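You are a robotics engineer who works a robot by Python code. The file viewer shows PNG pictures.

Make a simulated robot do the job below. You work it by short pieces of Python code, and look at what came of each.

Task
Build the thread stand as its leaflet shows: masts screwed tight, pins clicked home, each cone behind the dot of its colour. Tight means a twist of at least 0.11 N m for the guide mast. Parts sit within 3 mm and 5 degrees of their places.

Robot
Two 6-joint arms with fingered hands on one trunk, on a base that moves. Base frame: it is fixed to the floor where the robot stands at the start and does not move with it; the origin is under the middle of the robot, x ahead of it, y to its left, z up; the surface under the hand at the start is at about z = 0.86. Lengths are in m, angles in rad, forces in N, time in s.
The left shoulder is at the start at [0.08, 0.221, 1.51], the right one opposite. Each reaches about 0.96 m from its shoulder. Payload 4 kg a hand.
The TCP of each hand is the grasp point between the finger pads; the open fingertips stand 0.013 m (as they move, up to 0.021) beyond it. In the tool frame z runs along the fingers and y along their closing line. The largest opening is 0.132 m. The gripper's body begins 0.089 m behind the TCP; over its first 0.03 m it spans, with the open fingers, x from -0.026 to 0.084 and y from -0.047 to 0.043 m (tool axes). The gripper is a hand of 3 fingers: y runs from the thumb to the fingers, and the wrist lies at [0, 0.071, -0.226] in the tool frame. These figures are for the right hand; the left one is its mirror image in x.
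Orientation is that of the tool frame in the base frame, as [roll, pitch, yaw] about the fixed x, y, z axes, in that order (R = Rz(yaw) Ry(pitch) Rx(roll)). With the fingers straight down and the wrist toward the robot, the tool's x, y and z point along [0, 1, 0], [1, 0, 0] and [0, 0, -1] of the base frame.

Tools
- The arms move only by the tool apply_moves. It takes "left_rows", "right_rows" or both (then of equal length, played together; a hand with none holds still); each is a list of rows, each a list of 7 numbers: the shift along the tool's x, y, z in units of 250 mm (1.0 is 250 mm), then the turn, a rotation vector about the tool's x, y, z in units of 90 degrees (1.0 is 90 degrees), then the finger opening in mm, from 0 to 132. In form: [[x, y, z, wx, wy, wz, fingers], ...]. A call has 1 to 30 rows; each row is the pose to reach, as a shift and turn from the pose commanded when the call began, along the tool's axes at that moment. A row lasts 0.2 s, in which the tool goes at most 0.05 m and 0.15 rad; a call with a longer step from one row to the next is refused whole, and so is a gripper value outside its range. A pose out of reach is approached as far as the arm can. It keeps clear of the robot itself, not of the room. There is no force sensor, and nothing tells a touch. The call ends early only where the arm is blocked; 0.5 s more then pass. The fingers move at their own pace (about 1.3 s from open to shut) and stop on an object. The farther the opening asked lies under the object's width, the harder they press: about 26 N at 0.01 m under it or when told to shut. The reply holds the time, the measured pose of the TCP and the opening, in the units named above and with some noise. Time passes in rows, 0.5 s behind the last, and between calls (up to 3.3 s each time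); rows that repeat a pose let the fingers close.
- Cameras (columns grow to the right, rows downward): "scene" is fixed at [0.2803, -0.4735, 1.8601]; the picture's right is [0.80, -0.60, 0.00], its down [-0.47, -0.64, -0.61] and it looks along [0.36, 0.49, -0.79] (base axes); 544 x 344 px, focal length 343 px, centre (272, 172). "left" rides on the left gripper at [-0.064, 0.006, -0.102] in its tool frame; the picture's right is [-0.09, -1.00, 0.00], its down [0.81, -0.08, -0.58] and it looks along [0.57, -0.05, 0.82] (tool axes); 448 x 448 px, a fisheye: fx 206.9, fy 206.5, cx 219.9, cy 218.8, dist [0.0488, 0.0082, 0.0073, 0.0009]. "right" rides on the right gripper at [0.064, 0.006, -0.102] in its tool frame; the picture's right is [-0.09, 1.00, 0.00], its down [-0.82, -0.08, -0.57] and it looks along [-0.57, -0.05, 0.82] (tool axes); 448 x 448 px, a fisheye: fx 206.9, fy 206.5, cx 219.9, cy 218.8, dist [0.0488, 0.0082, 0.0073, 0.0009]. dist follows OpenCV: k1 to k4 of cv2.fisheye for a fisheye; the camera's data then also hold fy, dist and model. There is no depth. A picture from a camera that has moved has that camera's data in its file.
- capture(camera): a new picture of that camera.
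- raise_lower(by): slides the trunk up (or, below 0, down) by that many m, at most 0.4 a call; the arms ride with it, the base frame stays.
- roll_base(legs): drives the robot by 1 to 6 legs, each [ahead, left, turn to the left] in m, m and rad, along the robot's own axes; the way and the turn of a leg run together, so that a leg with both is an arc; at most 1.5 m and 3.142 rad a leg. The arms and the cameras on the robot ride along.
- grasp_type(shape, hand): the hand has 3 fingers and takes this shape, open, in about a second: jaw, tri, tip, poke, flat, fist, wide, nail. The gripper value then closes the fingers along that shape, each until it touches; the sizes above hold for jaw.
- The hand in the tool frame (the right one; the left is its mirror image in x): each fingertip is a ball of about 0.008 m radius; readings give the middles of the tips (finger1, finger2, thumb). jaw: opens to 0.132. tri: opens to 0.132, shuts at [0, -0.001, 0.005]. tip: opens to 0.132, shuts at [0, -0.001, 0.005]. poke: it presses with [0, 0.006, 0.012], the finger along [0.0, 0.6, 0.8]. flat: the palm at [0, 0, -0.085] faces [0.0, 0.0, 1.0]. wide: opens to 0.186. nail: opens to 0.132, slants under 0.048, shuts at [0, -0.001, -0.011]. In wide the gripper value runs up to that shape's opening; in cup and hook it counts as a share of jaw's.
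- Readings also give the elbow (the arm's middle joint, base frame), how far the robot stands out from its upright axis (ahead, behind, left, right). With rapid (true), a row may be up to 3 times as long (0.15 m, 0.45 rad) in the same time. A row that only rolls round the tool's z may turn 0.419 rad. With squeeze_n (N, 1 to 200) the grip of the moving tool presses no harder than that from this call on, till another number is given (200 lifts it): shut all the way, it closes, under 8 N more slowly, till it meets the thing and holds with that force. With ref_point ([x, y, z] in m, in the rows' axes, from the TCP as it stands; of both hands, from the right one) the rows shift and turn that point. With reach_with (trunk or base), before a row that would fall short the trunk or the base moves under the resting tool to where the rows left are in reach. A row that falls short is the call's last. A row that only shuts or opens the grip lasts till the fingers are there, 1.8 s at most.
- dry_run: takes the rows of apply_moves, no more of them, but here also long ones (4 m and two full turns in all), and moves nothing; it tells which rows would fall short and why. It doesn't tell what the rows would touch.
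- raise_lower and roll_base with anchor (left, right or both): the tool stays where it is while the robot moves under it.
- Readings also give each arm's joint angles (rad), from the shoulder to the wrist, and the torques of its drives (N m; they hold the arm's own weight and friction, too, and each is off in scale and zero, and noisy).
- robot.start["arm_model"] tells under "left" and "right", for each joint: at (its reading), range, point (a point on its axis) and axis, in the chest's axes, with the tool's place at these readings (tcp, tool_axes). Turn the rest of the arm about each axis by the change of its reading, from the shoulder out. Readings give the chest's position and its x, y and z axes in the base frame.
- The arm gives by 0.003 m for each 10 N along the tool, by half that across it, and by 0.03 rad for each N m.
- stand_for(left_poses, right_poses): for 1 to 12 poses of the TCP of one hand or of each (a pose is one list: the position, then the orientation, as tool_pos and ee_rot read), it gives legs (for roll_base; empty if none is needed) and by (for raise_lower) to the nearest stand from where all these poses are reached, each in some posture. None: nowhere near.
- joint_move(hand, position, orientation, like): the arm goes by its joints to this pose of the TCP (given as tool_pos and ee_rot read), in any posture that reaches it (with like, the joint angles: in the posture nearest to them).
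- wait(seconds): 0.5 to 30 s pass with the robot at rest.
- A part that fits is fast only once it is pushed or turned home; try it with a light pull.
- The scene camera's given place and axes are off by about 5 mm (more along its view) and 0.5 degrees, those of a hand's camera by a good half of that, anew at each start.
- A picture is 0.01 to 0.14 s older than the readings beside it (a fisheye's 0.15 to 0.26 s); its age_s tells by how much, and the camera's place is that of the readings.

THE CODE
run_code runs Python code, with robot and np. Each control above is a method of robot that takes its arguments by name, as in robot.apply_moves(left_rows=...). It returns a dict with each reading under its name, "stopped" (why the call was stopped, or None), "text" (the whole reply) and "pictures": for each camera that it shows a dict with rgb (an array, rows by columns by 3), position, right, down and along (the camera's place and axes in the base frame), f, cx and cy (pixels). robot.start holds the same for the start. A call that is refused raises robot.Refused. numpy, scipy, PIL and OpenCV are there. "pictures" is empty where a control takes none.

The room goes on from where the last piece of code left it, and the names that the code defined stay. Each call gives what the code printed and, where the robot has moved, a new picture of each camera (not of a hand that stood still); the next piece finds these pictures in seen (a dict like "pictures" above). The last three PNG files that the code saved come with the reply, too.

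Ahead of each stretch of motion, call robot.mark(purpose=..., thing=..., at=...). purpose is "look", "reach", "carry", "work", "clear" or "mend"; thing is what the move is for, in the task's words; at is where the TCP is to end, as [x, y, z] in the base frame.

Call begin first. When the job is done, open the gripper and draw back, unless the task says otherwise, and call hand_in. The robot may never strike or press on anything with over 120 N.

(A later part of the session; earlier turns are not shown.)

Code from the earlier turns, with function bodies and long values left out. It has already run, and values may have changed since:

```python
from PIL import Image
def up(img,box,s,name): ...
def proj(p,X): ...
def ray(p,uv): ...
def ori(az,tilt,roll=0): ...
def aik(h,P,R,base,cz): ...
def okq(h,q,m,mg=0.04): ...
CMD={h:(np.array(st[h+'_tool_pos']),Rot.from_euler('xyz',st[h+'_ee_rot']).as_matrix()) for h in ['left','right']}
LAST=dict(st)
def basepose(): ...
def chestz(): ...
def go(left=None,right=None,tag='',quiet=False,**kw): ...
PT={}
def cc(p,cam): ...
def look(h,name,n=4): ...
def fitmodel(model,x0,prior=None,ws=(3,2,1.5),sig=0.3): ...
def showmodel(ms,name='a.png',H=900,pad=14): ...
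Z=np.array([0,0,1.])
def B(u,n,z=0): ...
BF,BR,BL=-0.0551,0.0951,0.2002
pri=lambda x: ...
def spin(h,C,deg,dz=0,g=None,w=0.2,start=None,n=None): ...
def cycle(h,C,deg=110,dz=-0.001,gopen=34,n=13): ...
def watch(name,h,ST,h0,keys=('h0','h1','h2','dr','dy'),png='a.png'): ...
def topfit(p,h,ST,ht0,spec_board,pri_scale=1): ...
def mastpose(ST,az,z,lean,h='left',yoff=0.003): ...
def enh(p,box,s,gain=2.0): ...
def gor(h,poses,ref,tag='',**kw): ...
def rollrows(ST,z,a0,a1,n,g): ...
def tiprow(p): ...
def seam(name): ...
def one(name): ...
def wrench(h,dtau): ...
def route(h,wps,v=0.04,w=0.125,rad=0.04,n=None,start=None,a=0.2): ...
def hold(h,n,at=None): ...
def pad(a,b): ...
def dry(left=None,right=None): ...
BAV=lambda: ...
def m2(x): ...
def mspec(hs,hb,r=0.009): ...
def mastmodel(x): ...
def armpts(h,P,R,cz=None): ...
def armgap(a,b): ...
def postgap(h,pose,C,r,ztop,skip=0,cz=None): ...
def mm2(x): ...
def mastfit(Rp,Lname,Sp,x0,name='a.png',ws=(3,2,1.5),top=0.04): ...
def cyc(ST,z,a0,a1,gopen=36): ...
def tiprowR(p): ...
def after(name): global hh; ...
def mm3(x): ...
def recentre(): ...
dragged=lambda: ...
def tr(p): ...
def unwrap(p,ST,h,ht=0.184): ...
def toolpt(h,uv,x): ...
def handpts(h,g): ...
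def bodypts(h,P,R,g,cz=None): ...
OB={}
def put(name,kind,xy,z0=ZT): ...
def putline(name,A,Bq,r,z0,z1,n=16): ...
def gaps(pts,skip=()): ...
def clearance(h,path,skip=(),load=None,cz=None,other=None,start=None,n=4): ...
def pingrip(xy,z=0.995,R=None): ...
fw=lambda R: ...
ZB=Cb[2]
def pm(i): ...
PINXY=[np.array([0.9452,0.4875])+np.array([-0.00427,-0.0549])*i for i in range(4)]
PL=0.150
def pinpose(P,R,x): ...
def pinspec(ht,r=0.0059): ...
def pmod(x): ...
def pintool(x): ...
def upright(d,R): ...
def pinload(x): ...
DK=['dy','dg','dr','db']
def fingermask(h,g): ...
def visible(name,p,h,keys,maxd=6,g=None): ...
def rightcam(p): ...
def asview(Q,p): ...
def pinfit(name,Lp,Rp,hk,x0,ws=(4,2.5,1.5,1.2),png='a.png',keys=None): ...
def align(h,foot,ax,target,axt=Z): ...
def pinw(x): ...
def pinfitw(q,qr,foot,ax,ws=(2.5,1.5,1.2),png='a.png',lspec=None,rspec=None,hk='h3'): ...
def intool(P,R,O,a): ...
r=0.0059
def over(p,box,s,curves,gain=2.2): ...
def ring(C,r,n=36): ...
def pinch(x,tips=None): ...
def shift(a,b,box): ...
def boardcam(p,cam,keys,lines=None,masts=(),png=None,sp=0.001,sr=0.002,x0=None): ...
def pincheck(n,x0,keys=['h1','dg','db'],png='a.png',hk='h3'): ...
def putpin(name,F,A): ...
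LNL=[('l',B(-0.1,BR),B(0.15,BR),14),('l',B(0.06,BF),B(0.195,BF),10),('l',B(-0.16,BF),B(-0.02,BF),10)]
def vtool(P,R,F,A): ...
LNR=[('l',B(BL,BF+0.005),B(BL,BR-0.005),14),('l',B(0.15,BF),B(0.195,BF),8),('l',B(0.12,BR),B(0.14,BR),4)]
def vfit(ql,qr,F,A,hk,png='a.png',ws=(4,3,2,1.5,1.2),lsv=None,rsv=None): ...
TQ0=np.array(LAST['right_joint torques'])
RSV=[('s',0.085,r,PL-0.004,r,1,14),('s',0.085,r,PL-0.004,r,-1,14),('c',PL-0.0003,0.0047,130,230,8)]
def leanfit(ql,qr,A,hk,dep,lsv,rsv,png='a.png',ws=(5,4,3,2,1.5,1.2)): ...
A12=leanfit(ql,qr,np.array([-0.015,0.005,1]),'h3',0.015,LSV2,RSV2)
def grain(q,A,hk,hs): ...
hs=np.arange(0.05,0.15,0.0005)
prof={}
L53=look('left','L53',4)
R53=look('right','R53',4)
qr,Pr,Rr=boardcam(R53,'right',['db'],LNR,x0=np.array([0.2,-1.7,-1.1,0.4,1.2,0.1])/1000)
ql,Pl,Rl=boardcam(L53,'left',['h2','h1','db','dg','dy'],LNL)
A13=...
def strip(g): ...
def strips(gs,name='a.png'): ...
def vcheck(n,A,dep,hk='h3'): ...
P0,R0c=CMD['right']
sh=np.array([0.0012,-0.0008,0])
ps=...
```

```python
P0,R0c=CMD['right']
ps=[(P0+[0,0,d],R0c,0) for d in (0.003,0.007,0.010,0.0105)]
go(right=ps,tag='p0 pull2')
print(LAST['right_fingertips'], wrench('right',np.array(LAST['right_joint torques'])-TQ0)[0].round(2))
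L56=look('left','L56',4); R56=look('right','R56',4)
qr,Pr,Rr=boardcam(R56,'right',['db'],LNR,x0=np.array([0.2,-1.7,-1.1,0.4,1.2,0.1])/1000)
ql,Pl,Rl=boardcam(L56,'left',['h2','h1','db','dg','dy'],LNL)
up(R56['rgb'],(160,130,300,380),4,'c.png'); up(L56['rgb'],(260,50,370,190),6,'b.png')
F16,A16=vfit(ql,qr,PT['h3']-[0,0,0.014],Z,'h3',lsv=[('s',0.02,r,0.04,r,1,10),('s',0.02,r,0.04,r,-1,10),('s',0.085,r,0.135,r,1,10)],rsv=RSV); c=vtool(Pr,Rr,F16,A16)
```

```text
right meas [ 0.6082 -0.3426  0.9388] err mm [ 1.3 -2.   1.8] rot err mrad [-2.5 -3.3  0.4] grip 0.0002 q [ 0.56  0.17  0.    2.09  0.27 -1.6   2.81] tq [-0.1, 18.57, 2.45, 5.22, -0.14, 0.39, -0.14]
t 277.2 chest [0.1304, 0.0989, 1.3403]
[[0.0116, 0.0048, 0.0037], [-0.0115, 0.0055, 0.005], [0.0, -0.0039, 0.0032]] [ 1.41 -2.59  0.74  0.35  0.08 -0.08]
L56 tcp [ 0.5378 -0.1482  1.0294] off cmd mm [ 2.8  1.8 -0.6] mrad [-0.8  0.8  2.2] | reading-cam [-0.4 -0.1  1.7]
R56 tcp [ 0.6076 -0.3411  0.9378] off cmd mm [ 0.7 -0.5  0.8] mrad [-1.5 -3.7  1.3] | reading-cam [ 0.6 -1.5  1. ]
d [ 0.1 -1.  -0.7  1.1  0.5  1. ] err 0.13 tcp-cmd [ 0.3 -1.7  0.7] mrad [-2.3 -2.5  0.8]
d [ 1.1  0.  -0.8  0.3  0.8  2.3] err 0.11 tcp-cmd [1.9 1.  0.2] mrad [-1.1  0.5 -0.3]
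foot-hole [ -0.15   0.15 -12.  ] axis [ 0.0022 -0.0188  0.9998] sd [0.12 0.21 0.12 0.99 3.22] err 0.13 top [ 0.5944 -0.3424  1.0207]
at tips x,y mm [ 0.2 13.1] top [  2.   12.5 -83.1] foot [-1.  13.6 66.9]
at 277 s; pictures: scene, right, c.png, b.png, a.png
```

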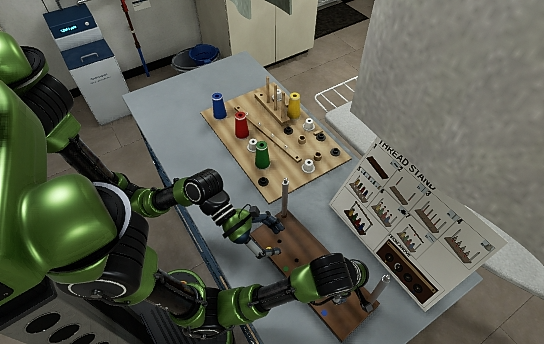

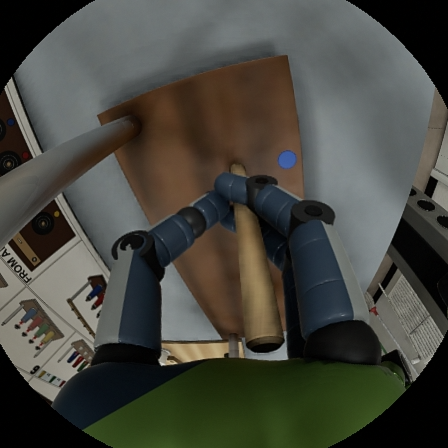

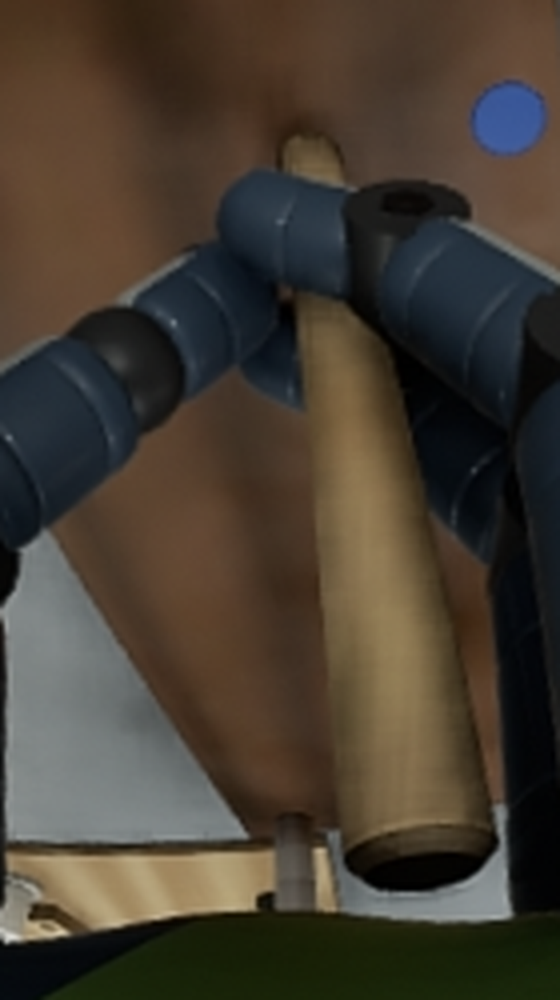

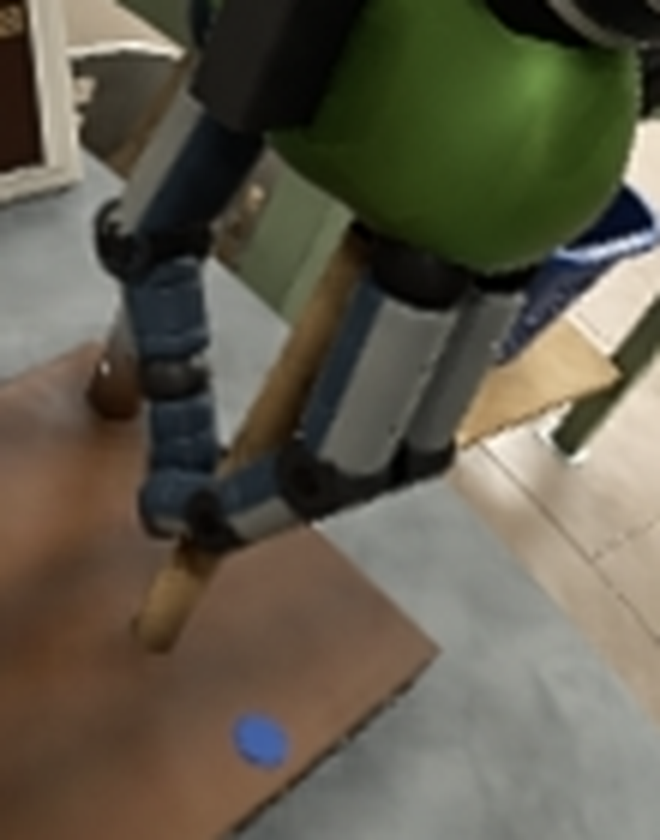

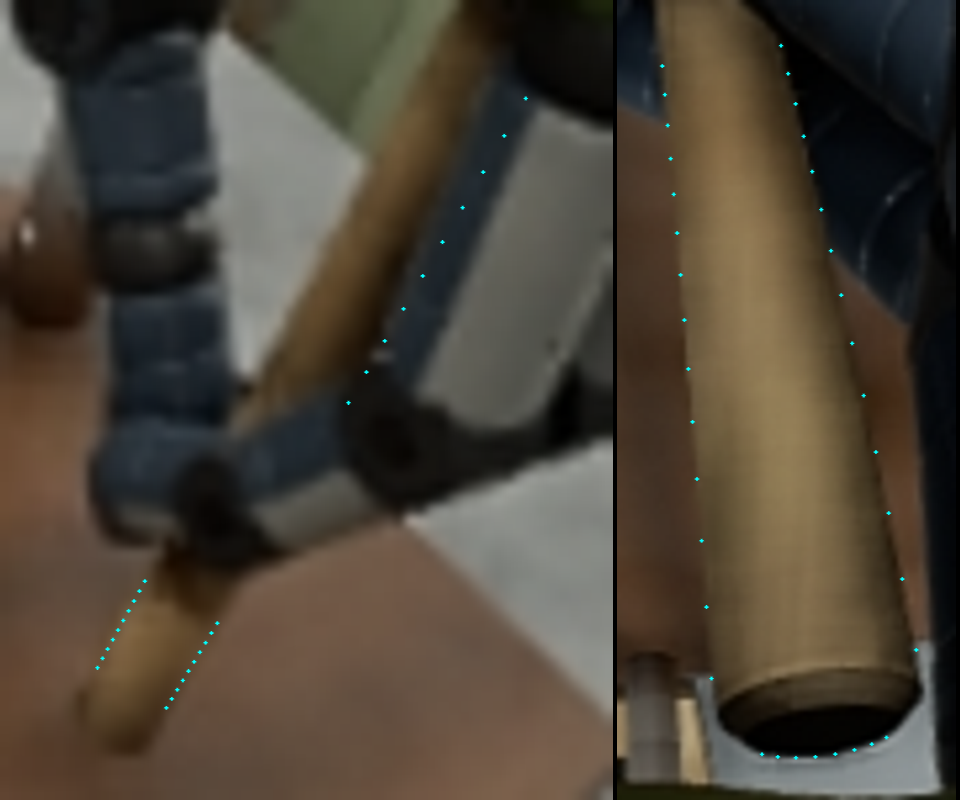

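```python
F16,A16=vfit(ql,qr,PT['h3']-[0,0,0.013],Z,'h3',lsv=[('s',0.02,r,0.04,r,1,10),('s',0.02,r,0.04,r,-1,10),('s',0.085,r,0.135,r,-1,10)],rsv=RSV,png=None); c=vtool(Pr,Rr,F16,A16)
put('p0','pin',PT['h3'],ZB-0.0125)
for i in (1,2,3):
    for az in (50,60,70,80):
        for zt in (0.947,0.985):
            Pp=np.r_[PINXY[i][:2],zt]; qq,m,e=aik('left',Pp,ori(az,0),basepose(),chestz())
            print(i,az,zt,okq('left',qq,m),round(m,3),qq[6].round(2),end=' ')
            clearance('left',[(Pp,ori(az,0),34)],start=(Pp+[0,0,0.05],ori(az,0),34),skip=['p%d'%j for j in range(1,i+1)],n=2)
for hk in ('h2','h1','h0'):
    for az in (-10,5,20,35):
        Pp=np.r_[PT[hk][:2],0.919]; qq,m,e=aik('left',Pp,ori(az,0),basepose(),chestz())
        print(hk,az,okq('left',qq,m),round(m,3),qq[[5,6]].round(2),end=' ')
        clearance('left',[(Pp,ori(az,0),34)],start=(Pp+[0,0,0.05],ori(az,0),34),n=3,other=[(np.array([0.47,-0.5,0.953]),ori(70,25),100)])
    put('p%d'%{'h2':1,'h1':2,'h0':3}[hk]+'b','pin',PT[hk],ZB-0.0125)
for k in ('p1b','p2b','p3b'): OB.pop(k)
```

```text
foot-hole [ -0.17   0.14 -11.97] axis [ 0.0024 -0.0194  0.9998] sd [0.12 0.21 0.1  0.99 2.82] err 0.11 top [ 0.5944 -0.3425  1.0207]
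at tips x,y mm [ 0.3 13.1] top [  2.1  12.4 -83.1] foot [-1.  13.6 66.9]
1 50 0.947 True 0.007 2.11 left gaps mm [('p2', 27, 0), ('rack', 44, 0)]
1 50 0.985 True 0.015 2.18 left gaps mm [('p2', 30, 0), ('yellow', 62, 0)]
1 60 0.947 True 0.015 2.32 left gaps mm [('p2', 31, 0), ('seatD', 44, 0)]
1 60 0.985 True 0.024 2.37 left gaps mm [('p2', 36, 0), ('yellow', 67, 0)]
1 70 0.947 True 0.023 2.53 left gaps mm [('p2', 34, 0), ('seatD', 42, 0)]
1 70 0.985 True 0.031 2.57 left gaps mm [('p2', 40, 0), ('yellow', 73, 0)]
1 80 0.947 True 0.028 2.74 left gaps mm [('p2', 34, 0), ('seatD', 40, 0)]
1 80 0.985 True 0.036 2.77 left gaps mm [('p2', 38, 0), ('seatD', 74, 0)]
2 50 0.947 True 0.021 2.24 left gaps mm [('yellow', 4, 0), ('p3', 27, 0)]
2 50 0.985 True 0.029 2.29 left gaps mm [('yellow', 21, 0), ('p3', 30, 0)]
2 60 0.947 True 0.029 2.43 left gaps mm [('yellow', 7, 0), ('p3', 31, 0)]
2 60 0.985 True 0.037 2.47 left gaps mm [('yellow', 23, 0), ('p3', 36, 0)]
2 70 0.947 True 0.035 2.63 left gaps mm [('yellow', 13, 0), ('p3', 34, 0)]
2 70 0.985 True 0.043 2.66 left gaps mm [('yellow', 26, 0), ('p3', 40, 0)]
2 80 0.947 True 0.04 2.84 left gaps mm [('yellow', 20, 0), ('p3', 34, 0)]
2 80 0.985 True 0.048 2.86 left gaps mm [('yellow', 30, 0), ('p3', 38, 0)]
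3 50 0.947 True 0.03 2.33 left gaps mm [('yellow', 4, 0), ('rack', 44, 0)]
3 50 0.985 True 0.039 2.38 left gaps mm [('yellow', 13, 0), ('rack', 83, 0)]
3 60 0.947 True 0.038 2.53 left gaps mm [('yellow', -3, 0), ('rack', 44, 0)]
3 60 0.985 True 0.046 2.57 left gaps mm [('yellow', 10, 0), ('rack', 83, 0)]
3 70 0.947 True 0.043 2.73 left gaps mm [('yellow', -10, 0), ('rack', 45, 0)]
3 70 0.985 True 0.052 2.75 left gaps mm [('yellow', 8, 0), ('rack', 83, 0)]
3 80 0.947 True 0.047 2.93 left gaps mm [('yellow', -10, 0), ('rack', 45, 0)]
3 80 0.985 True 0.055 2.95 left gaps mm [('yellow', 6, 0), ('rack', 83, 0)]
h2 -10 True 0.045 [-1.28  2.29] left gaps mm [('p0', 17, 0), ('board', 24, 0), ('table', 46, 0)]
h2 5 True 0.056 [-1.2   2.57] left gaps mm [('p0', 14, 0), ('board', 24, 0), ('table', 46, 0)]
h2 20 True 0.063 [-1.15  2.87] left gaps mm [('p0', 19, 0), ('board', 24, 0), ('table', 46, 0)]
h2 35 False 0.065 [-1.13 -3.1 ] left gaps mm [('board', 24, 0), ('p0', 30, 0), ('table', 46, 0)]
h1 -10 True 0.105 [-1.47  2.31] left gaps mm [('p1b', 17, 0), ('board', 24, 0), ('mast1', 29, 0)]
h1 5 True 0.117 [-1.38  2.56] left gaps mm [('p1b', 14, 0), ('board', 24, 0), ('mast1', 39, 0)]
h1 20 True 0.125 [-1.31  2.83] left gaps mm [('p1b', 20, 0), ('board', 24, 0), ('table', 46, 0)]
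h1 35 False 0.129 [-1.29  3.1 ] left gaps mm [('board', 24, 0), ('p1b', 30, 0), ('table', 46, 0)]
h0 -10 True 0.161 [-1.61  2.29] left gaps mm [('mast1', 2, 0), ('p2b', 17, 0), ('board', 24, 0)]
h0 5 True 0.174 [-1.51  2.52] left gaps mm [('mast1', 12, 0), ('p2b', 14, 0), ('board', 24, 0)]
h0 20 True 0.183 [-1.43  2.77] left gaps mm [('mast1', 5, 0), ('p2b', 20, 0), ('board', 24, 0)]
h0 35 False 0.188 [-1.39  3.02] left gaps mm [('mast1', -4, 0), ('board', 24, 0), ('p2b', 30, 0)]
at 277 s; pictures: none, as the robot has not moved
```

```python
P0,R0c=CMD['right']; Pc=P0+R0c@np.array([0,0.008,0])
RPARK=(np.array([0.47,-0.5,0.951]),ori(70,25))
rp=[(P0+(Pc-P0)*0.3,R0c,16),(P0+(Pc-P0)*0.7+[0,0,0.003],R0c,34),(Pc+[0,0,0.008],R0c,48)]
rp+=route('right',[(Pc+R0c@np.array([0.02,0.005,0])+[0,0,0.016],R0c,50),(Pc+R0c@np.array([0.07,0.035,0])+[0,0,0.02],R0c,56),(*RPARK,110)],v=0.028,rad=0.02,start=rp[-1],n=11)
OFFT=np.array([0.002,0.0015,-0.002]); RK=ori(70,0)
def vgrip(xy,z,R,off): return np.r_[xy[:2],z]-R@np.array([0,0.002,0])-off
Pg=vgrip(PINXY[1],0.950,RK,OFFT)
lp=route('left',[((0.575,-0.01,1.06),ori(-15,45),40),((0.69,0.13,1.09),ori(20,25),36),((0.87,0.37,1.075),ori(60,5),34),(Pg+[0,0,0.105],RK,34),(Pg,RK,34)],v=0.043,w=0.135,rad=0.03)
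print(len(lp),len(rp)); rp+=[rp[-1]]*(len(lp)-len(rp))
clearance('left',lp,other=rp,n=6); clearance('right',rp[2:],other=lp[2:],start=rp[1],n=4); print(max((p+R_@np.array([0,0.071,-0.226]))[2] for p,R_,g in lp))
print(dry(lp,rp))
```

```text
24 14
left gaps mm [('p1', 12, 20), ('p2', 34, 19), ('mast1', 39, 7), ('seatD', 47, 23), ('rack', 49, 23), ('other arm', 56, 0)]
right gaps mm [('p0', 7, 0), ('mast2', 16, 3), ('board', 47, 0), ('table', 64, 1)]
1.300012329264637
left rows 24 bad 0 max step [0.0428 0.1343]
right rows 24 bad 0 max step [0.0223 0.0841]
['every row is in reach']
True
at 277 s; pictures: scene
```

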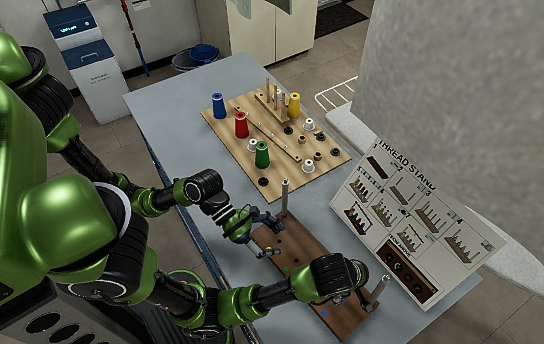

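```python
lp=route('left',[((0.575,-0.01,1.06),ori(-15,45),40),((0.69,0.13,1.09),ori(20,25),38),((0.87,0.37,1.085),ori(60,5),36),(Pg+[0,0,0.125],RK,36),(Pg,RK,36)],v=0.043,w=0.135,rad=0.03,n=26)
robot.mark(purpose='clear',thing='first pin',at=[float(v) for v in RPARK[0]])
go(right=rp[:5],tag='release p0',quiet=True)
rp2=rp[5:]; rp2+=[rp2[-1]]*(len(lp)-len(rp2))
robot.mark(purpose='reach',thing='second pin',at=[float(v) for v in Pg])
go(left=lp,right=rp2,tag='to p1')
L57=look('left','L57',4); R57=look('right','R57',6)
up(L57['rgb'],(120,100,340,400),3,'a.png'); up(R57['rgb'],(150,215,270,345),7,'b.png')
```

```text
left meas [0.9432 0.435  0.952 ] err mm [2.4 4.6 0. ] rot err mrad [3.1 2.7 0.9] grip 0.0353 q [ 0.21  1.    0.    0.72  0.38 -1.12  2.53] tq [-1.34, 33.85, -0.88, 6.98, 0.02, 0.46, -0.26]
right meas [ 0.4714 -0.5018  0.9538] err mm [ 1.4 -1.8  2.8] rot err mrad [-7.4 -1.8  5.9] grip 0.1125 q [ 1.22  0.36  0.    1.8   0.81 -1.82  2.77] tq [-0.52, 20.89, 3.04, 5.22, 0.33, 0.11, -0.21]
t 284.4 chest [0.131, 0.0992, 1.3407]
L57 tcp [0.9437 0.4353 0.951 ] off cmd mm [ 2.9  4.8 -1. ] mrad [3.6 3.  1.2] | reading-cam [-0.5 -0.3  1. ]
R57 tcp [ 0.471  -0.5007  0.9541] off cmd mm [ 1.  -0.7  3.1] mrad [-6.7 -2.1  3.9] | reading-cam [ 0.4 -1.1 -0.3]
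at 284 s; pictures: scene, right, left, a.png, b.png
```

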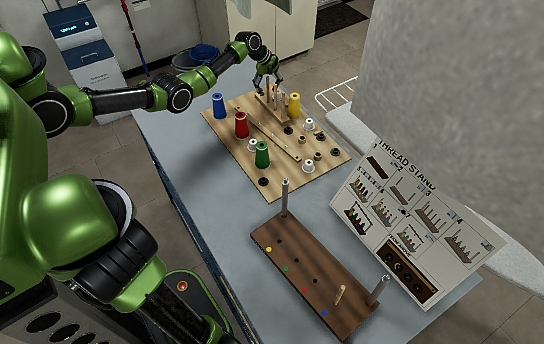

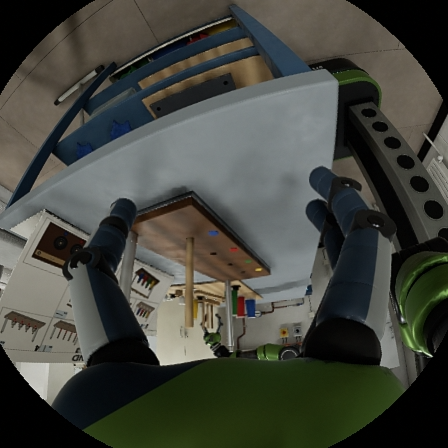

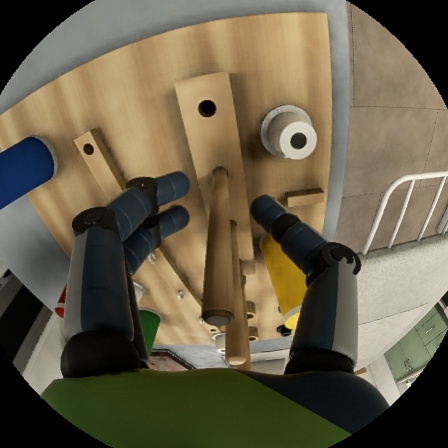

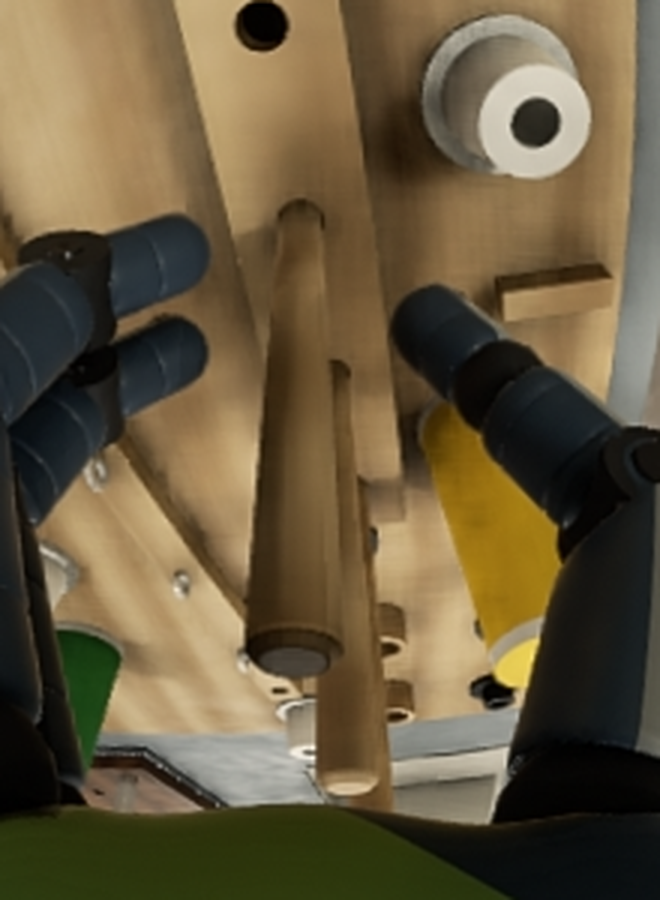

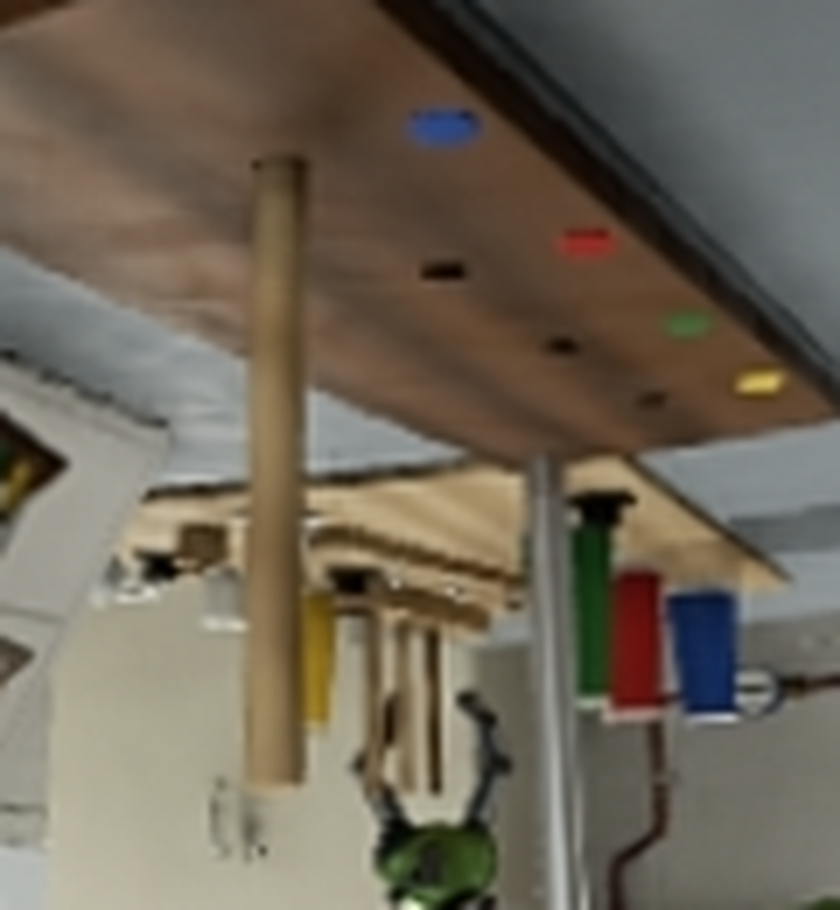

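```python
LNP=[('l',B(0.19,BF),B(-0.19,BF),20),('l',B(BL,BF+0.005),B(BL,0.04),10),('l',B(0.1,BR),B(0.0,BR),6),('l',B(-BL,BF+0.005),B(-BL,0.04),8)]
qr,Pr,Rr=boardcam(R57,'right',['h2','h1','h0']+DK,LNP)
def standfit(views,hk,top0=0.1375,png='c.png',lean=True):
    """pin standing in hole hk; views=[(q,spec(ht))]"""
    def m(x):
        a=np.r_[x[:2],1.]; a/=np.linalg.norm(a); return [(q,PT[hk],a,sp(x[2])) for q,sp in views]
    x,sd,e=fitmodel(m,[0,0,top0],prior=lambda x:x[:2]/0.02,ws=(2.5,1.5,1.2)); print(hk,'lean mrad',(x[:2]*1000).round(1),'height',(x[2]*1000).round(2),'sd',(sd*1000).round(2),round(e,2))
    if png: showmodel(m(x),png,H=800,pad=8)
    return x
sideS=lambda ht:[('s',0.008,r,ht-0.004,r,1,20),('s',0.008,r,ht-0.004,r,-1,20),('c',ht-0.0005,0.0055,-50,50,5)]
standfit([(qr,sideS)],'h3')
# pin in the left tool frame, from the left camera alone
def toolcam(p,h):
    q=dict(p); P,R=p['tcp']; q=cc(p,h); q=dict(q)
    q['position']=R.T@(q['position']-P)
    for k in('right','down','along'): q[k]=R.T@q[k]
    return q
qt=toolcam(L57,'left'); P,R=L57['tcp']
def m(x):
    a=np.r_[x[2:4],-1.]; a/=np.linalg.norm(a); O=np.array([x[0],x[1],0.0045])
    return [(qt,O,a,[('s',-0.035,r,x[4]-0.004,r,1,24),('s',-0.035,r,x[4]-0.004,r,-1,24),('c',x[4]-0.0003,0.0047,130,230,8),('c',x[4]-0.002,r,-60,60,8)])]
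o=R.T@(np.r_[PINXY[1][:2],1.019]-P); print(o)
x,sd,e=fitmodel(m,[o[0],o[1],0,0,0.0045-o[2]],prior=lambda x:np.r_[x[2:4]/0.02,(x[4]-0.0045+o[2])/0.0015],ws=(5,4,3,2,1.5)); print((x*1000).round(1),(sd*1000).round(1),e); showmodel(m(x),'a.png',H=800)
```

```text
d [ 0.4 -0.9 -0.6 -0.6  1.2 -0.2] err 0.12 tcp-cmd [ 0.  -1.4  2.7] mrad [-5.9 -2.   5. ]
h3 lean mrad [-12.6  -8.5] height 136.24 sd [10.05 15.77  0.25] 0.18
[ 0.0033  0.002  -0.068 ]
[ 1.5  0.8 18.9  4.3 73.1] [0.5 0.1 6.  1.2 0.2] 0.14337224976923163
at 284 s; pictures: c.png, a.png
```

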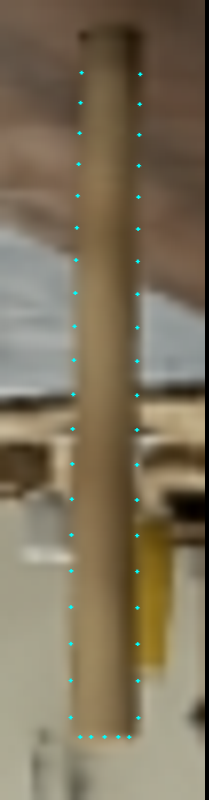

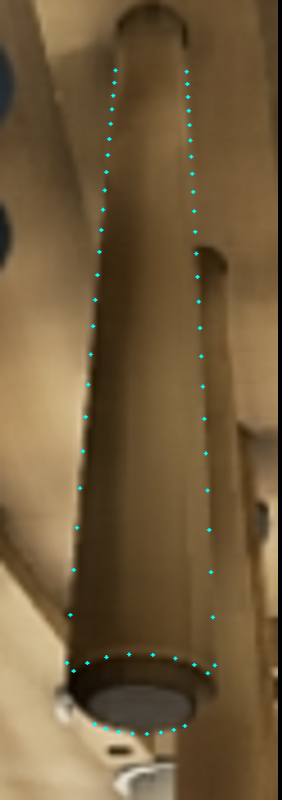

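```python
P0,R0c=CMD['left']; P1=P0+R0c@np.array([0.0018,-0.001,0])
robot.mark(purpose='reach',thing='second pin',at=[float(v) for v in P1])
go(left=[(P1,R0c,18),(P1,R0c,0)],tag='grip p1',squeeze_n=4)
print(LAST['left_fingertips'])
L58=look('left','L58',4)
def vpin(p,x0,png='a.png',foot=False,ws=(5,4,3,2,1.5),sl=0.03,lo=0.02):
    qt=toolcam(p,'left')
    def m(x):
        a=np.r_[x[2:4],-1.]; a/=np.linalg.norm(a); O=np.array([x[0],x[1],0.0045]); hb=x[4]-PL
        sp=[('s',lo,r,x[4]-0.004,r,1,16),('s',lo,r,x[4]-0.004,r,-1,16),('c',x[4]-0.0003,0.0047,130,230,8),('c',x[4]-0.002,r,-60,60,8)]
        if foot: sp+=foot(hb)
        return [(qt,O,a,sp)]
    x,sd,e=fitmodel(m,x0,prior=lambda x:np.r_[x[2:4]/sl,(x[4]-x0[4])/0.002],ws=ws); a=np.r_[x[2:4],-1.]; a/=np.linalg.norm(a); O=np.array([x[0],x[1],0.0045])
    print('pin in hand',(x*1000).round(1),'sd',(sd*1000).round(1),round(e,2),'foot',((O+a*(x[4]-PL))*1000).round(1))
    if png: showmodel(m(x),png,H=800,pad=30)
    return x,O+a*(x[4]-PL),a
XV,fv,av=vpin(L58,[0,0.002,0.01,0.005,0.0731])
```

```text
left meas [0.9425 0.4331 0.9508] err mm [ 1.4  4.7 -1.2] rot err mrad [3.1 2.7 0.9] grip 0.0 q [ 0.21  0.99  0.    0.73  0.38 -1.13  2.53] tq [-1.05, 32.96, -0.92, 7.45, 0.01, 0.33, -0.26]
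t 286.4 chest [0.131, 0.0992, 1.3406]
[[-0.0125, 0.0094, 0.006], [0.0119, 0.01, 0.0055], [0.0, -0.0073, 0.0035]]
L58 tcp [0.9433 0.4326 0.9488] off cmd mm [ 2.2  4.2 -3.2] mrad [4.7 2.7 0.9] | reading-cam [-0.8  0.5  2. ]
pin in hand [-17.9   3.5  74.7 -32.   79.5] sd [ 0.9  0.2 11.9  2.5  0.2] 0.12 foot [-23.2   5.7  74.7]
at 286 s; pictures: scene, left, a.png
```

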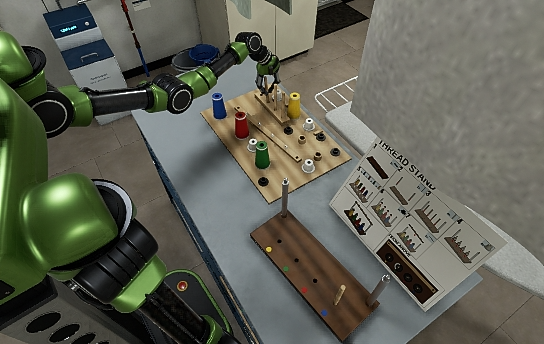

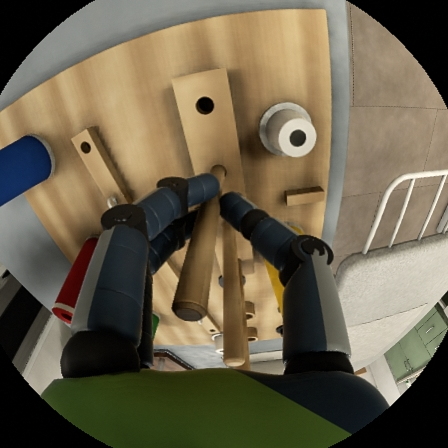

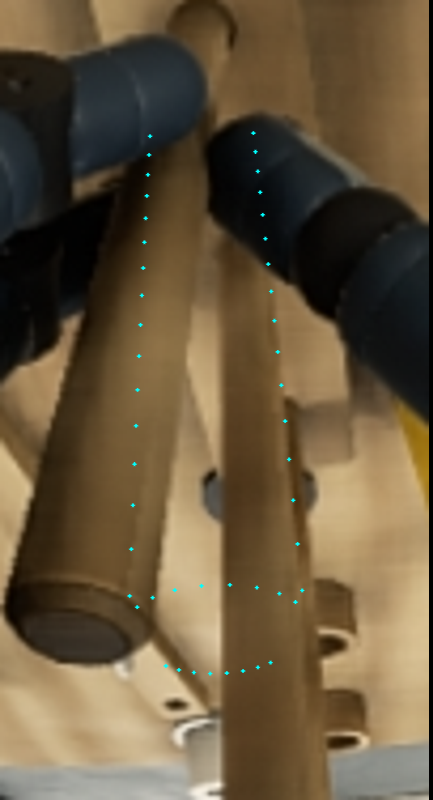

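```python
def topinit(p,uv,tip=(0,0.006),ht=0.073):
    qt=toolcam(p,'left'); d=ray(qt,uv)[0]; t=(0.0045-ht-qt['position'][2])/d[2]; T=qt['position']+d*t
    return np.array([tip[0],tip[1],(T[0]-tip[0])/ht,(T[1]-tip[1])/ht,ht])
x0=topinit(L58,(189.5,314),ht=0.075); print(x0)
XV,fv,av=vpin(L58,x0,sl=0.2,ws=(3,2,1.5,1.2))
up(L58['rgb'],(150,150,290,340),5,'b.png')
```

```text
[ 0.      0.006  -0.0669  0.06    0.075 ]
pin in hand [-3.2  6.  10.1 70.6 74.4] sd [0.5 0.1 6.9 2.  0.1] 0.1 foot [-4.   0.7 79.9]
at 286 s; pictures: a.png, b.png
```

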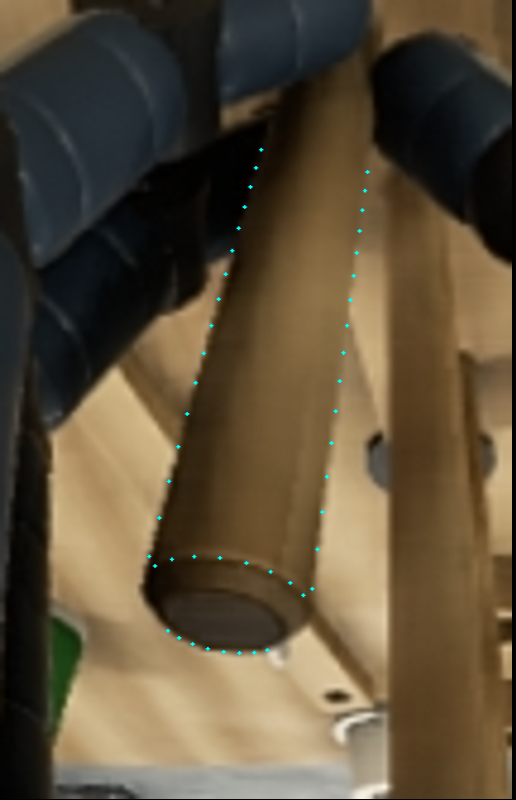

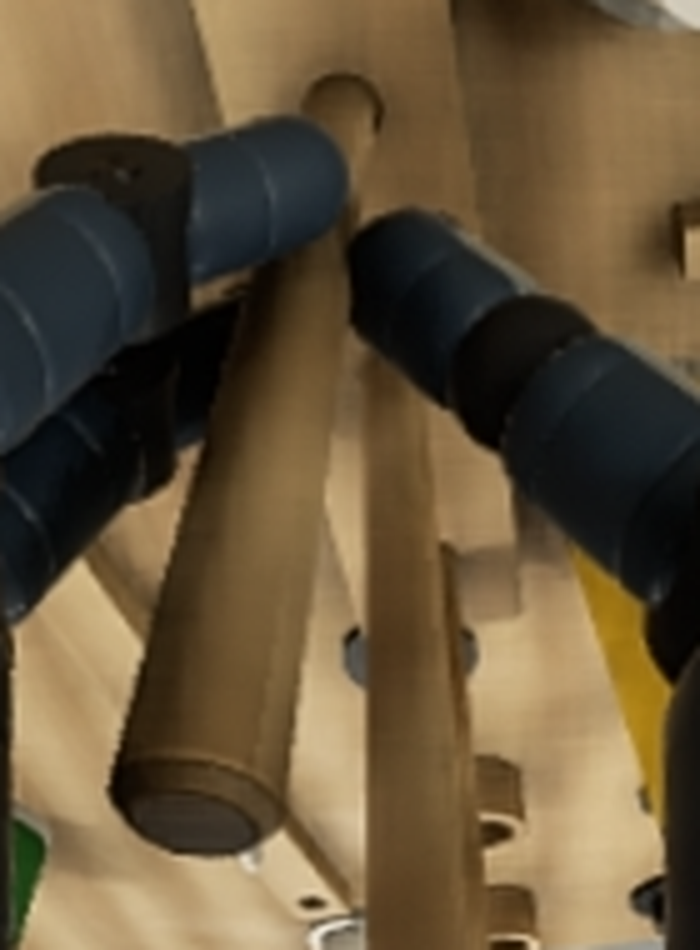

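```python
OB.pop('p1')
def vload(x):
    a=np.r_[x[2:4],-1.]; a/=np.linalg.norm(a); O=np.array([x[0],x[1],0.0045]); return (np.array([np.r_[O+a*(x[4]-t),0.006] for t in np.linspace(0.006,PL-0.006,12)]),2)
OFFB=np.array([0.0025,0.0013,-0.001]); RH=ori(8,0)
XVn=np.array([0,0.006,0,0,0.0744]); fn=np.array([0,0.006,0.080])
Ph=PT['h2']+[0,0,0.009]-RH@fn-OFFB
P0,R0c=CMD['left']; Pa=P0+R0c@np.array([0,-0.0046,0])
lp=[(P0+(Pa-P0)*0.8+[0,0,0.001],R0c,0),(Pa+[0,0,0.006],R0c,0),(Pa+[0,0,0.018],R0c,0)]
lp+=route('left',[(Pa+[0,0,0.06],R0c,0),((0.86,0.37,1.09),ori(60,0),0),((0.68,0.13,1.09),ori(35,0),0),((0.565,0.0,1.06),ori(15,0),0),((0.565,-0.13,1.02),RH,0),(Ph+[0,0.01,0.015],RH,0),(Ph,RH,0)],v=0.043,w=0.13,rad=0.03,start=lp[-1],n=27,a=0.14)
clearance('left',lp,load=vload(XVn),skip=('rack',),n=6); print(max((p+R_@np.array([0,0.071,-0.226]))[2] for p,R_,g in lp))
print(np.array([aik('left',p,R_,basepose(),chestz())[0][[3,5,6]] for p,R_,g in lp[::3]]).round(2).T)
print(dry(lp))
```

```text
left gaps mm [('table', 3, 0), ('board', 10, 29), ('p0', 18, 29), ('p2', 19, 6), ('green', 36, 14), ('mast1', 41, 23)]
1.3159999999999998
[[ 0.7   0.76  1.14  1.54  1.81  1.98  2.08  2.01  1.68  1.24]
 [-1.11 -1.18 -1.46 -1.74 -1.87 -1.95 -1.96 -1.88 -1.66 -1.4 ]
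 [ 2.54  2.57  2.62  2.67  2.72  2.77  2.78  2.76  2.71  2.69]]
left rows 30 bad 0 max step [0.0387 0.0766]
['every row is in reach']
True
at 286 s; pictures: scene
```

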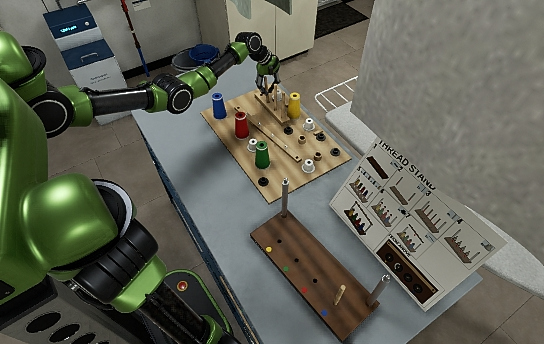

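```python
lp=lp[:3]+route('left',[(Pa+[0,0,0.06],R0c,0),((0.86,0.37,1.09),ori(60,0),0),((0.68,0.13,1.085),ori(35,0),0),((0.567,0.0,1.055),ori(15,0),0),((0.567,-0.13,1.02),RH,0),(Ph+[0,0,0.008],RH,0)],v=0.043,w=0.13,rad=0.03,start=lp[2],n=25,a=0.16)+[(Ph+[0,0,0.002],RH,0),(Ph,RH,0)]
clearance('left',lp,load=vload(XVn),skip=('rack','table'),n=5)
if dry(lp):
    robot.mark(purpose='carry',thing='second pin',at=[float(v) for v in Ph])
    go(left=lp,tag='carry p1'); print(LAST['left_fingertips'])
    L59=look('left','L59',6); R59=look('right','R59',4)
    up(L59['rgb'],(150,110,290,340),4,'b.png'); up(R59['rgb'],(150,215,270,345),7,'c.png')
```

```text
left gaps mm [('board', 10, 29), ('p0', 18, 28), ('p2', 19, 6), ('green', 32, 13), ('mast1', 39, 21)]
left rows 30 bad 0 max step [0.042  0.0839]
['every row is in reach']
left meas [ 0.5926 -0.2648  0.971 ] err mm [ 2.9  2.2 -1.7] rot err mrad [ 4.1  3.6 -2. ] grip 0.0 q [-0.94  0.82  0.    1.11  0.32 -1.31  2.67] tq [-0.72, 30.47, -0.94, 7.23, -0.01, 0.38, -0.27]
t 293.0 chest [0.1309, 0.0978, 1.3401]
[[-0.0122, 0.0105, 0.0054], [0.0114, 0.0101, 0.0054], [0.0002, -0.0057, 0.0029]]
L59 tcp [ 0.5934 -0.2651  0.9706] off cmd mm [ 3.7  1.9 -2.1] mrad [ 3.8  2.9 -0.8] | reading-cam [-0.8  0.3  0.4]
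R59 tcp [ 0.4709 -0.5011  0.9538] off cmd mm [ 0.9 -1.1  2.8] mrad [-6.3 -2.1  4. ] | reading-cam [ 0.5 -1.  -0.3]
at 293 s; pictures: scene, left, b.png, c.png
```

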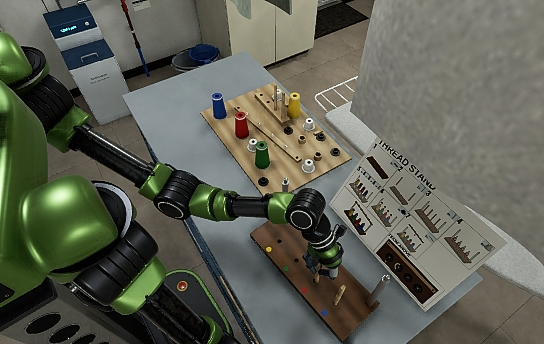

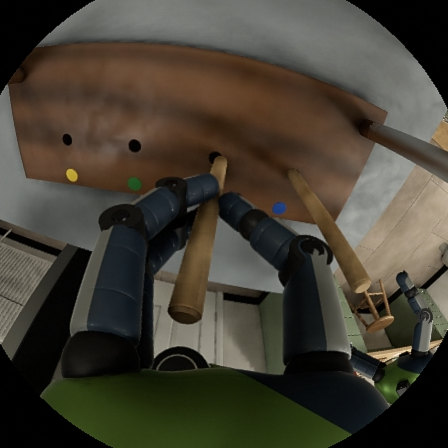

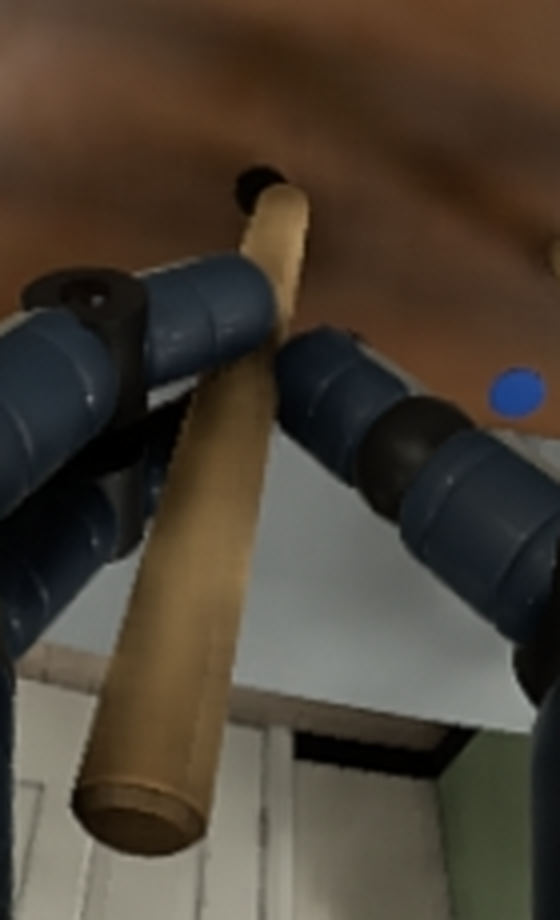

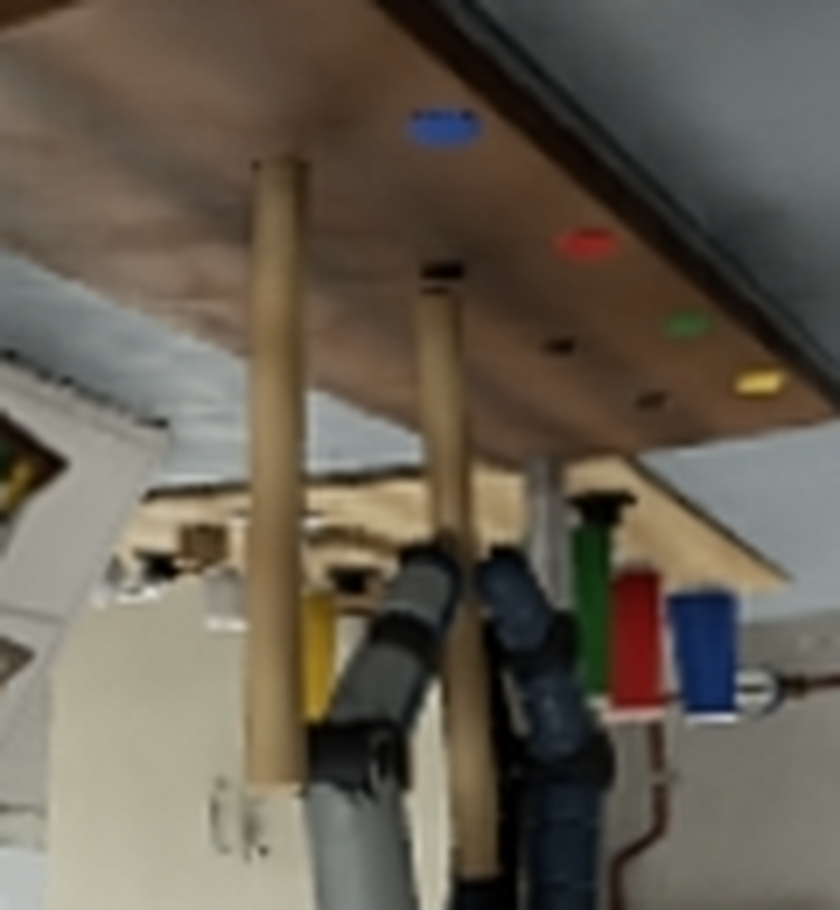

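```python
def lines_vis(p,h,g,extra=None):
    """board edge pieces that the fingers do not hide"""
    m=fingermask(h,g); q=cc(p,h); o=[]
    segs=[(B(u,BR),B(u+0.03,BR)) for u in np.arange(-0.195,0.17,0.04)]+[(B(u,BF),B(u+0.03,BF)) for u in np.arange(-0.195,0.17,0.04)]+[(B(s*BL,n),B(s*BL,n+0.03)) for s in(1,-1) for n in(-0.05,-0.01,0.025)]
    for a,b in segs:
        uv=proj(q,np.linspace(a,b,5)).round().astype(int)
        if (uv<3).any() or (uv>444).any() or (np.hypot(uv[:,0]-220,uv[:,1]-219)>235).any(): continue
        if any(m[max(0,v-3):v+4,max(0,u-3):u+4].any() for u,v in uv): continue
        o.append(('l',a,b,4))
    return o
ql,Pl,Rl=boardcam(L59,'left',['h1','h0','db','dg','dy'],lines_vis(L59,'left',2))
qr,Pr,Rr=boardcam(R59,'right',['h1','h0']+DK,LNP)
r=0.0060
standfit([(qr,sideS),(ql,lambda ht:[('s',0.008,r,ht-0.004,r,1,20),('s',0.008,r,ht-0.004,r,-1,20)])],'h3',0.136,png='b.png')
def hangfit(ql,qr,F,A,hk,up0=0.09,png='a.png',ws=(3,2,1.5,1.2),rhi=0.05,lhi=0.025,footl=True,footr=True):
    ls=[('s',up0,r,PL-0.004,r,1,14),('s',up0,r,PL-0.004,r,-1,14),('c',PL-0.0003,0.0047,130,230,8),('c',PL-0.002,r,-60,60,8),('s',0.008,r,lhi,r,1,6),('s',0.008,r,lhi,r,-1,6)]+([('c',0.0015,r,-50,50,8)] if footl else [])
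    rs=[('s',0.005,r,rhi,r,1,12),('s',0.005,r,rhi,r,-1,12)]+([('c',0.0012,r,-50,50,5)] if footr else [])
    def m(x):
        O,a=pinw(x); return [(ql,O,a,ls),(qr,O,a,rs)]
    x,sd,e=fitmodel(m,np.r_[F,A[:2]/A[2]],ws=ws); O,a=pinw(x)
    print('foot-hole',((O-PT[hk])*1000).round(2),'axis',a.round(4),'sd',(sd*1000).round(2),'err',round(e,2))
    if png:
        showmodel(m(x)+[(ql,O,a,[('c',0.0015,r,-90,90,12),('s',0.002,r,0.02,r,1,4),('s',0.002,r,0.02,r,-1,4)])],png,H=700,pad=10)
    return O,a
F,A=Pl+Rl@np.array([0,0.001,0.08]),Rl@np.array([-0.03,0.075,-1]); A/=np.linalg.norm(A)
F20,A20=hangfit(ql,qr,F,A,'h2'); c=vtool(Pl,Rl,F20,A20)
```

```text
d [ 0.3  2.   0.8 -2.3 -1.8 -0.1] err 0.07 tcp-cmd [ 1.5  1.3 -1.4] mrad [ 4.7  5.5 -1.7]
d [ 0.3 -0.8 -1.  -0.8  1.4 -1.1] err 0.11 tcp-cmd [-0.1 -2.   2.7] mrad [-5.6 -2.7  5.7]
h3 lean mrad [-22.4 -32. ] height 136.54 sd [3.99 5.78 0.22] 0.15
foot-hole [-0.56 -5.49  4.78] axis [0.0002 0.0778 0.997 ] sd [0.12 0.08 0.16 2.08 0.7 ] err 0.13
at tips x,y mm [-0.5  6.7] top [ -1.   12.5 -65.7] foot [-0.1  0.1 83.8]
at 293 s; pictures: b.png, a.png
```

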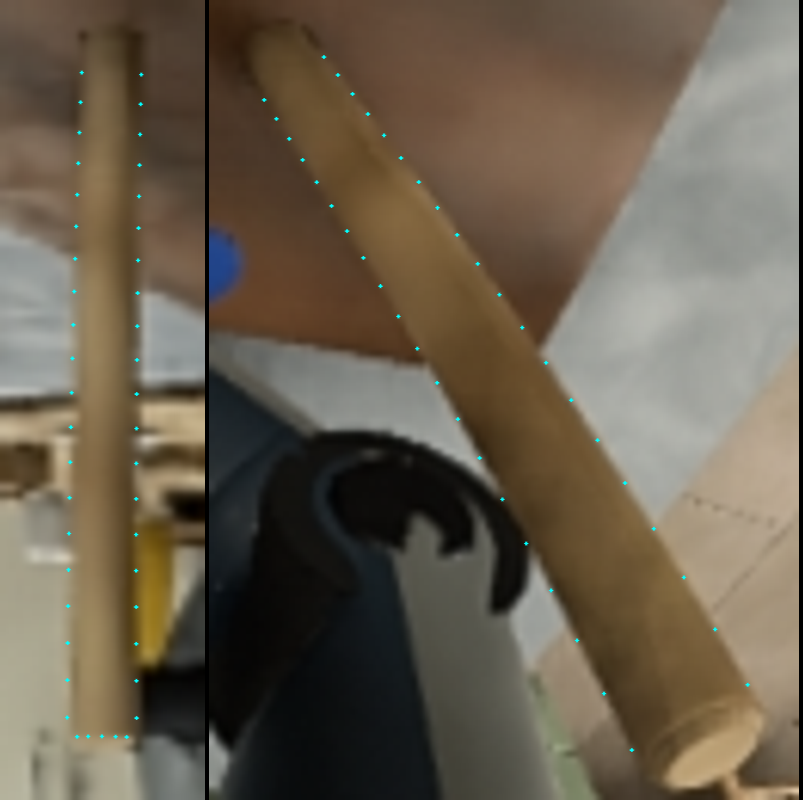

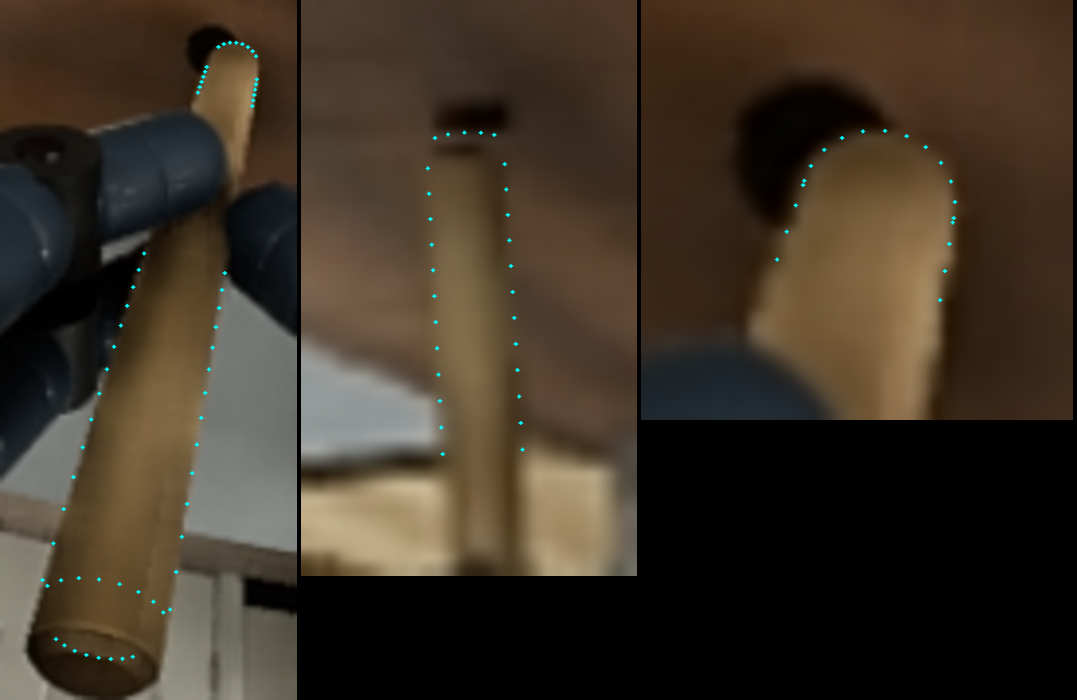

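```python
standfit([(qr,sideS),(ql,lambda ht:[('s',0.008,r,ht-0.004,r,1,20),('s',0.008,r,ht-0.004,r,-1,20),('c',ht-0.0003,0.0047,130,230,8),('c',ht-0.0003,0.0047,-50,50,8)])],'h3',0.136,png='b.png')
F20,A20=hangfit(ql,qr,F20+[0.0008,0,0.0042],A20,'h2',ws=(2,1.5,1.2)); c=vtool(Pl,Rl,F20,A20)
```

```text
h3 lean mrad [-7.5 -9.9] height 135.94 sd [1.68 2.47 0.19] 0.25
foot-hole [ 0.66 -5.14  8.72] axis [-0.0171  0.0773  0.9969] sd [0.12 0.08 0.13 1.82 0.66] err 0.17
at tips x,y mm [-0.5  6.7] top [  0.4  13.  -69.6] foot [-1.3  0.3 79.8]
at 293 s; pictures: b.png, a.png
```

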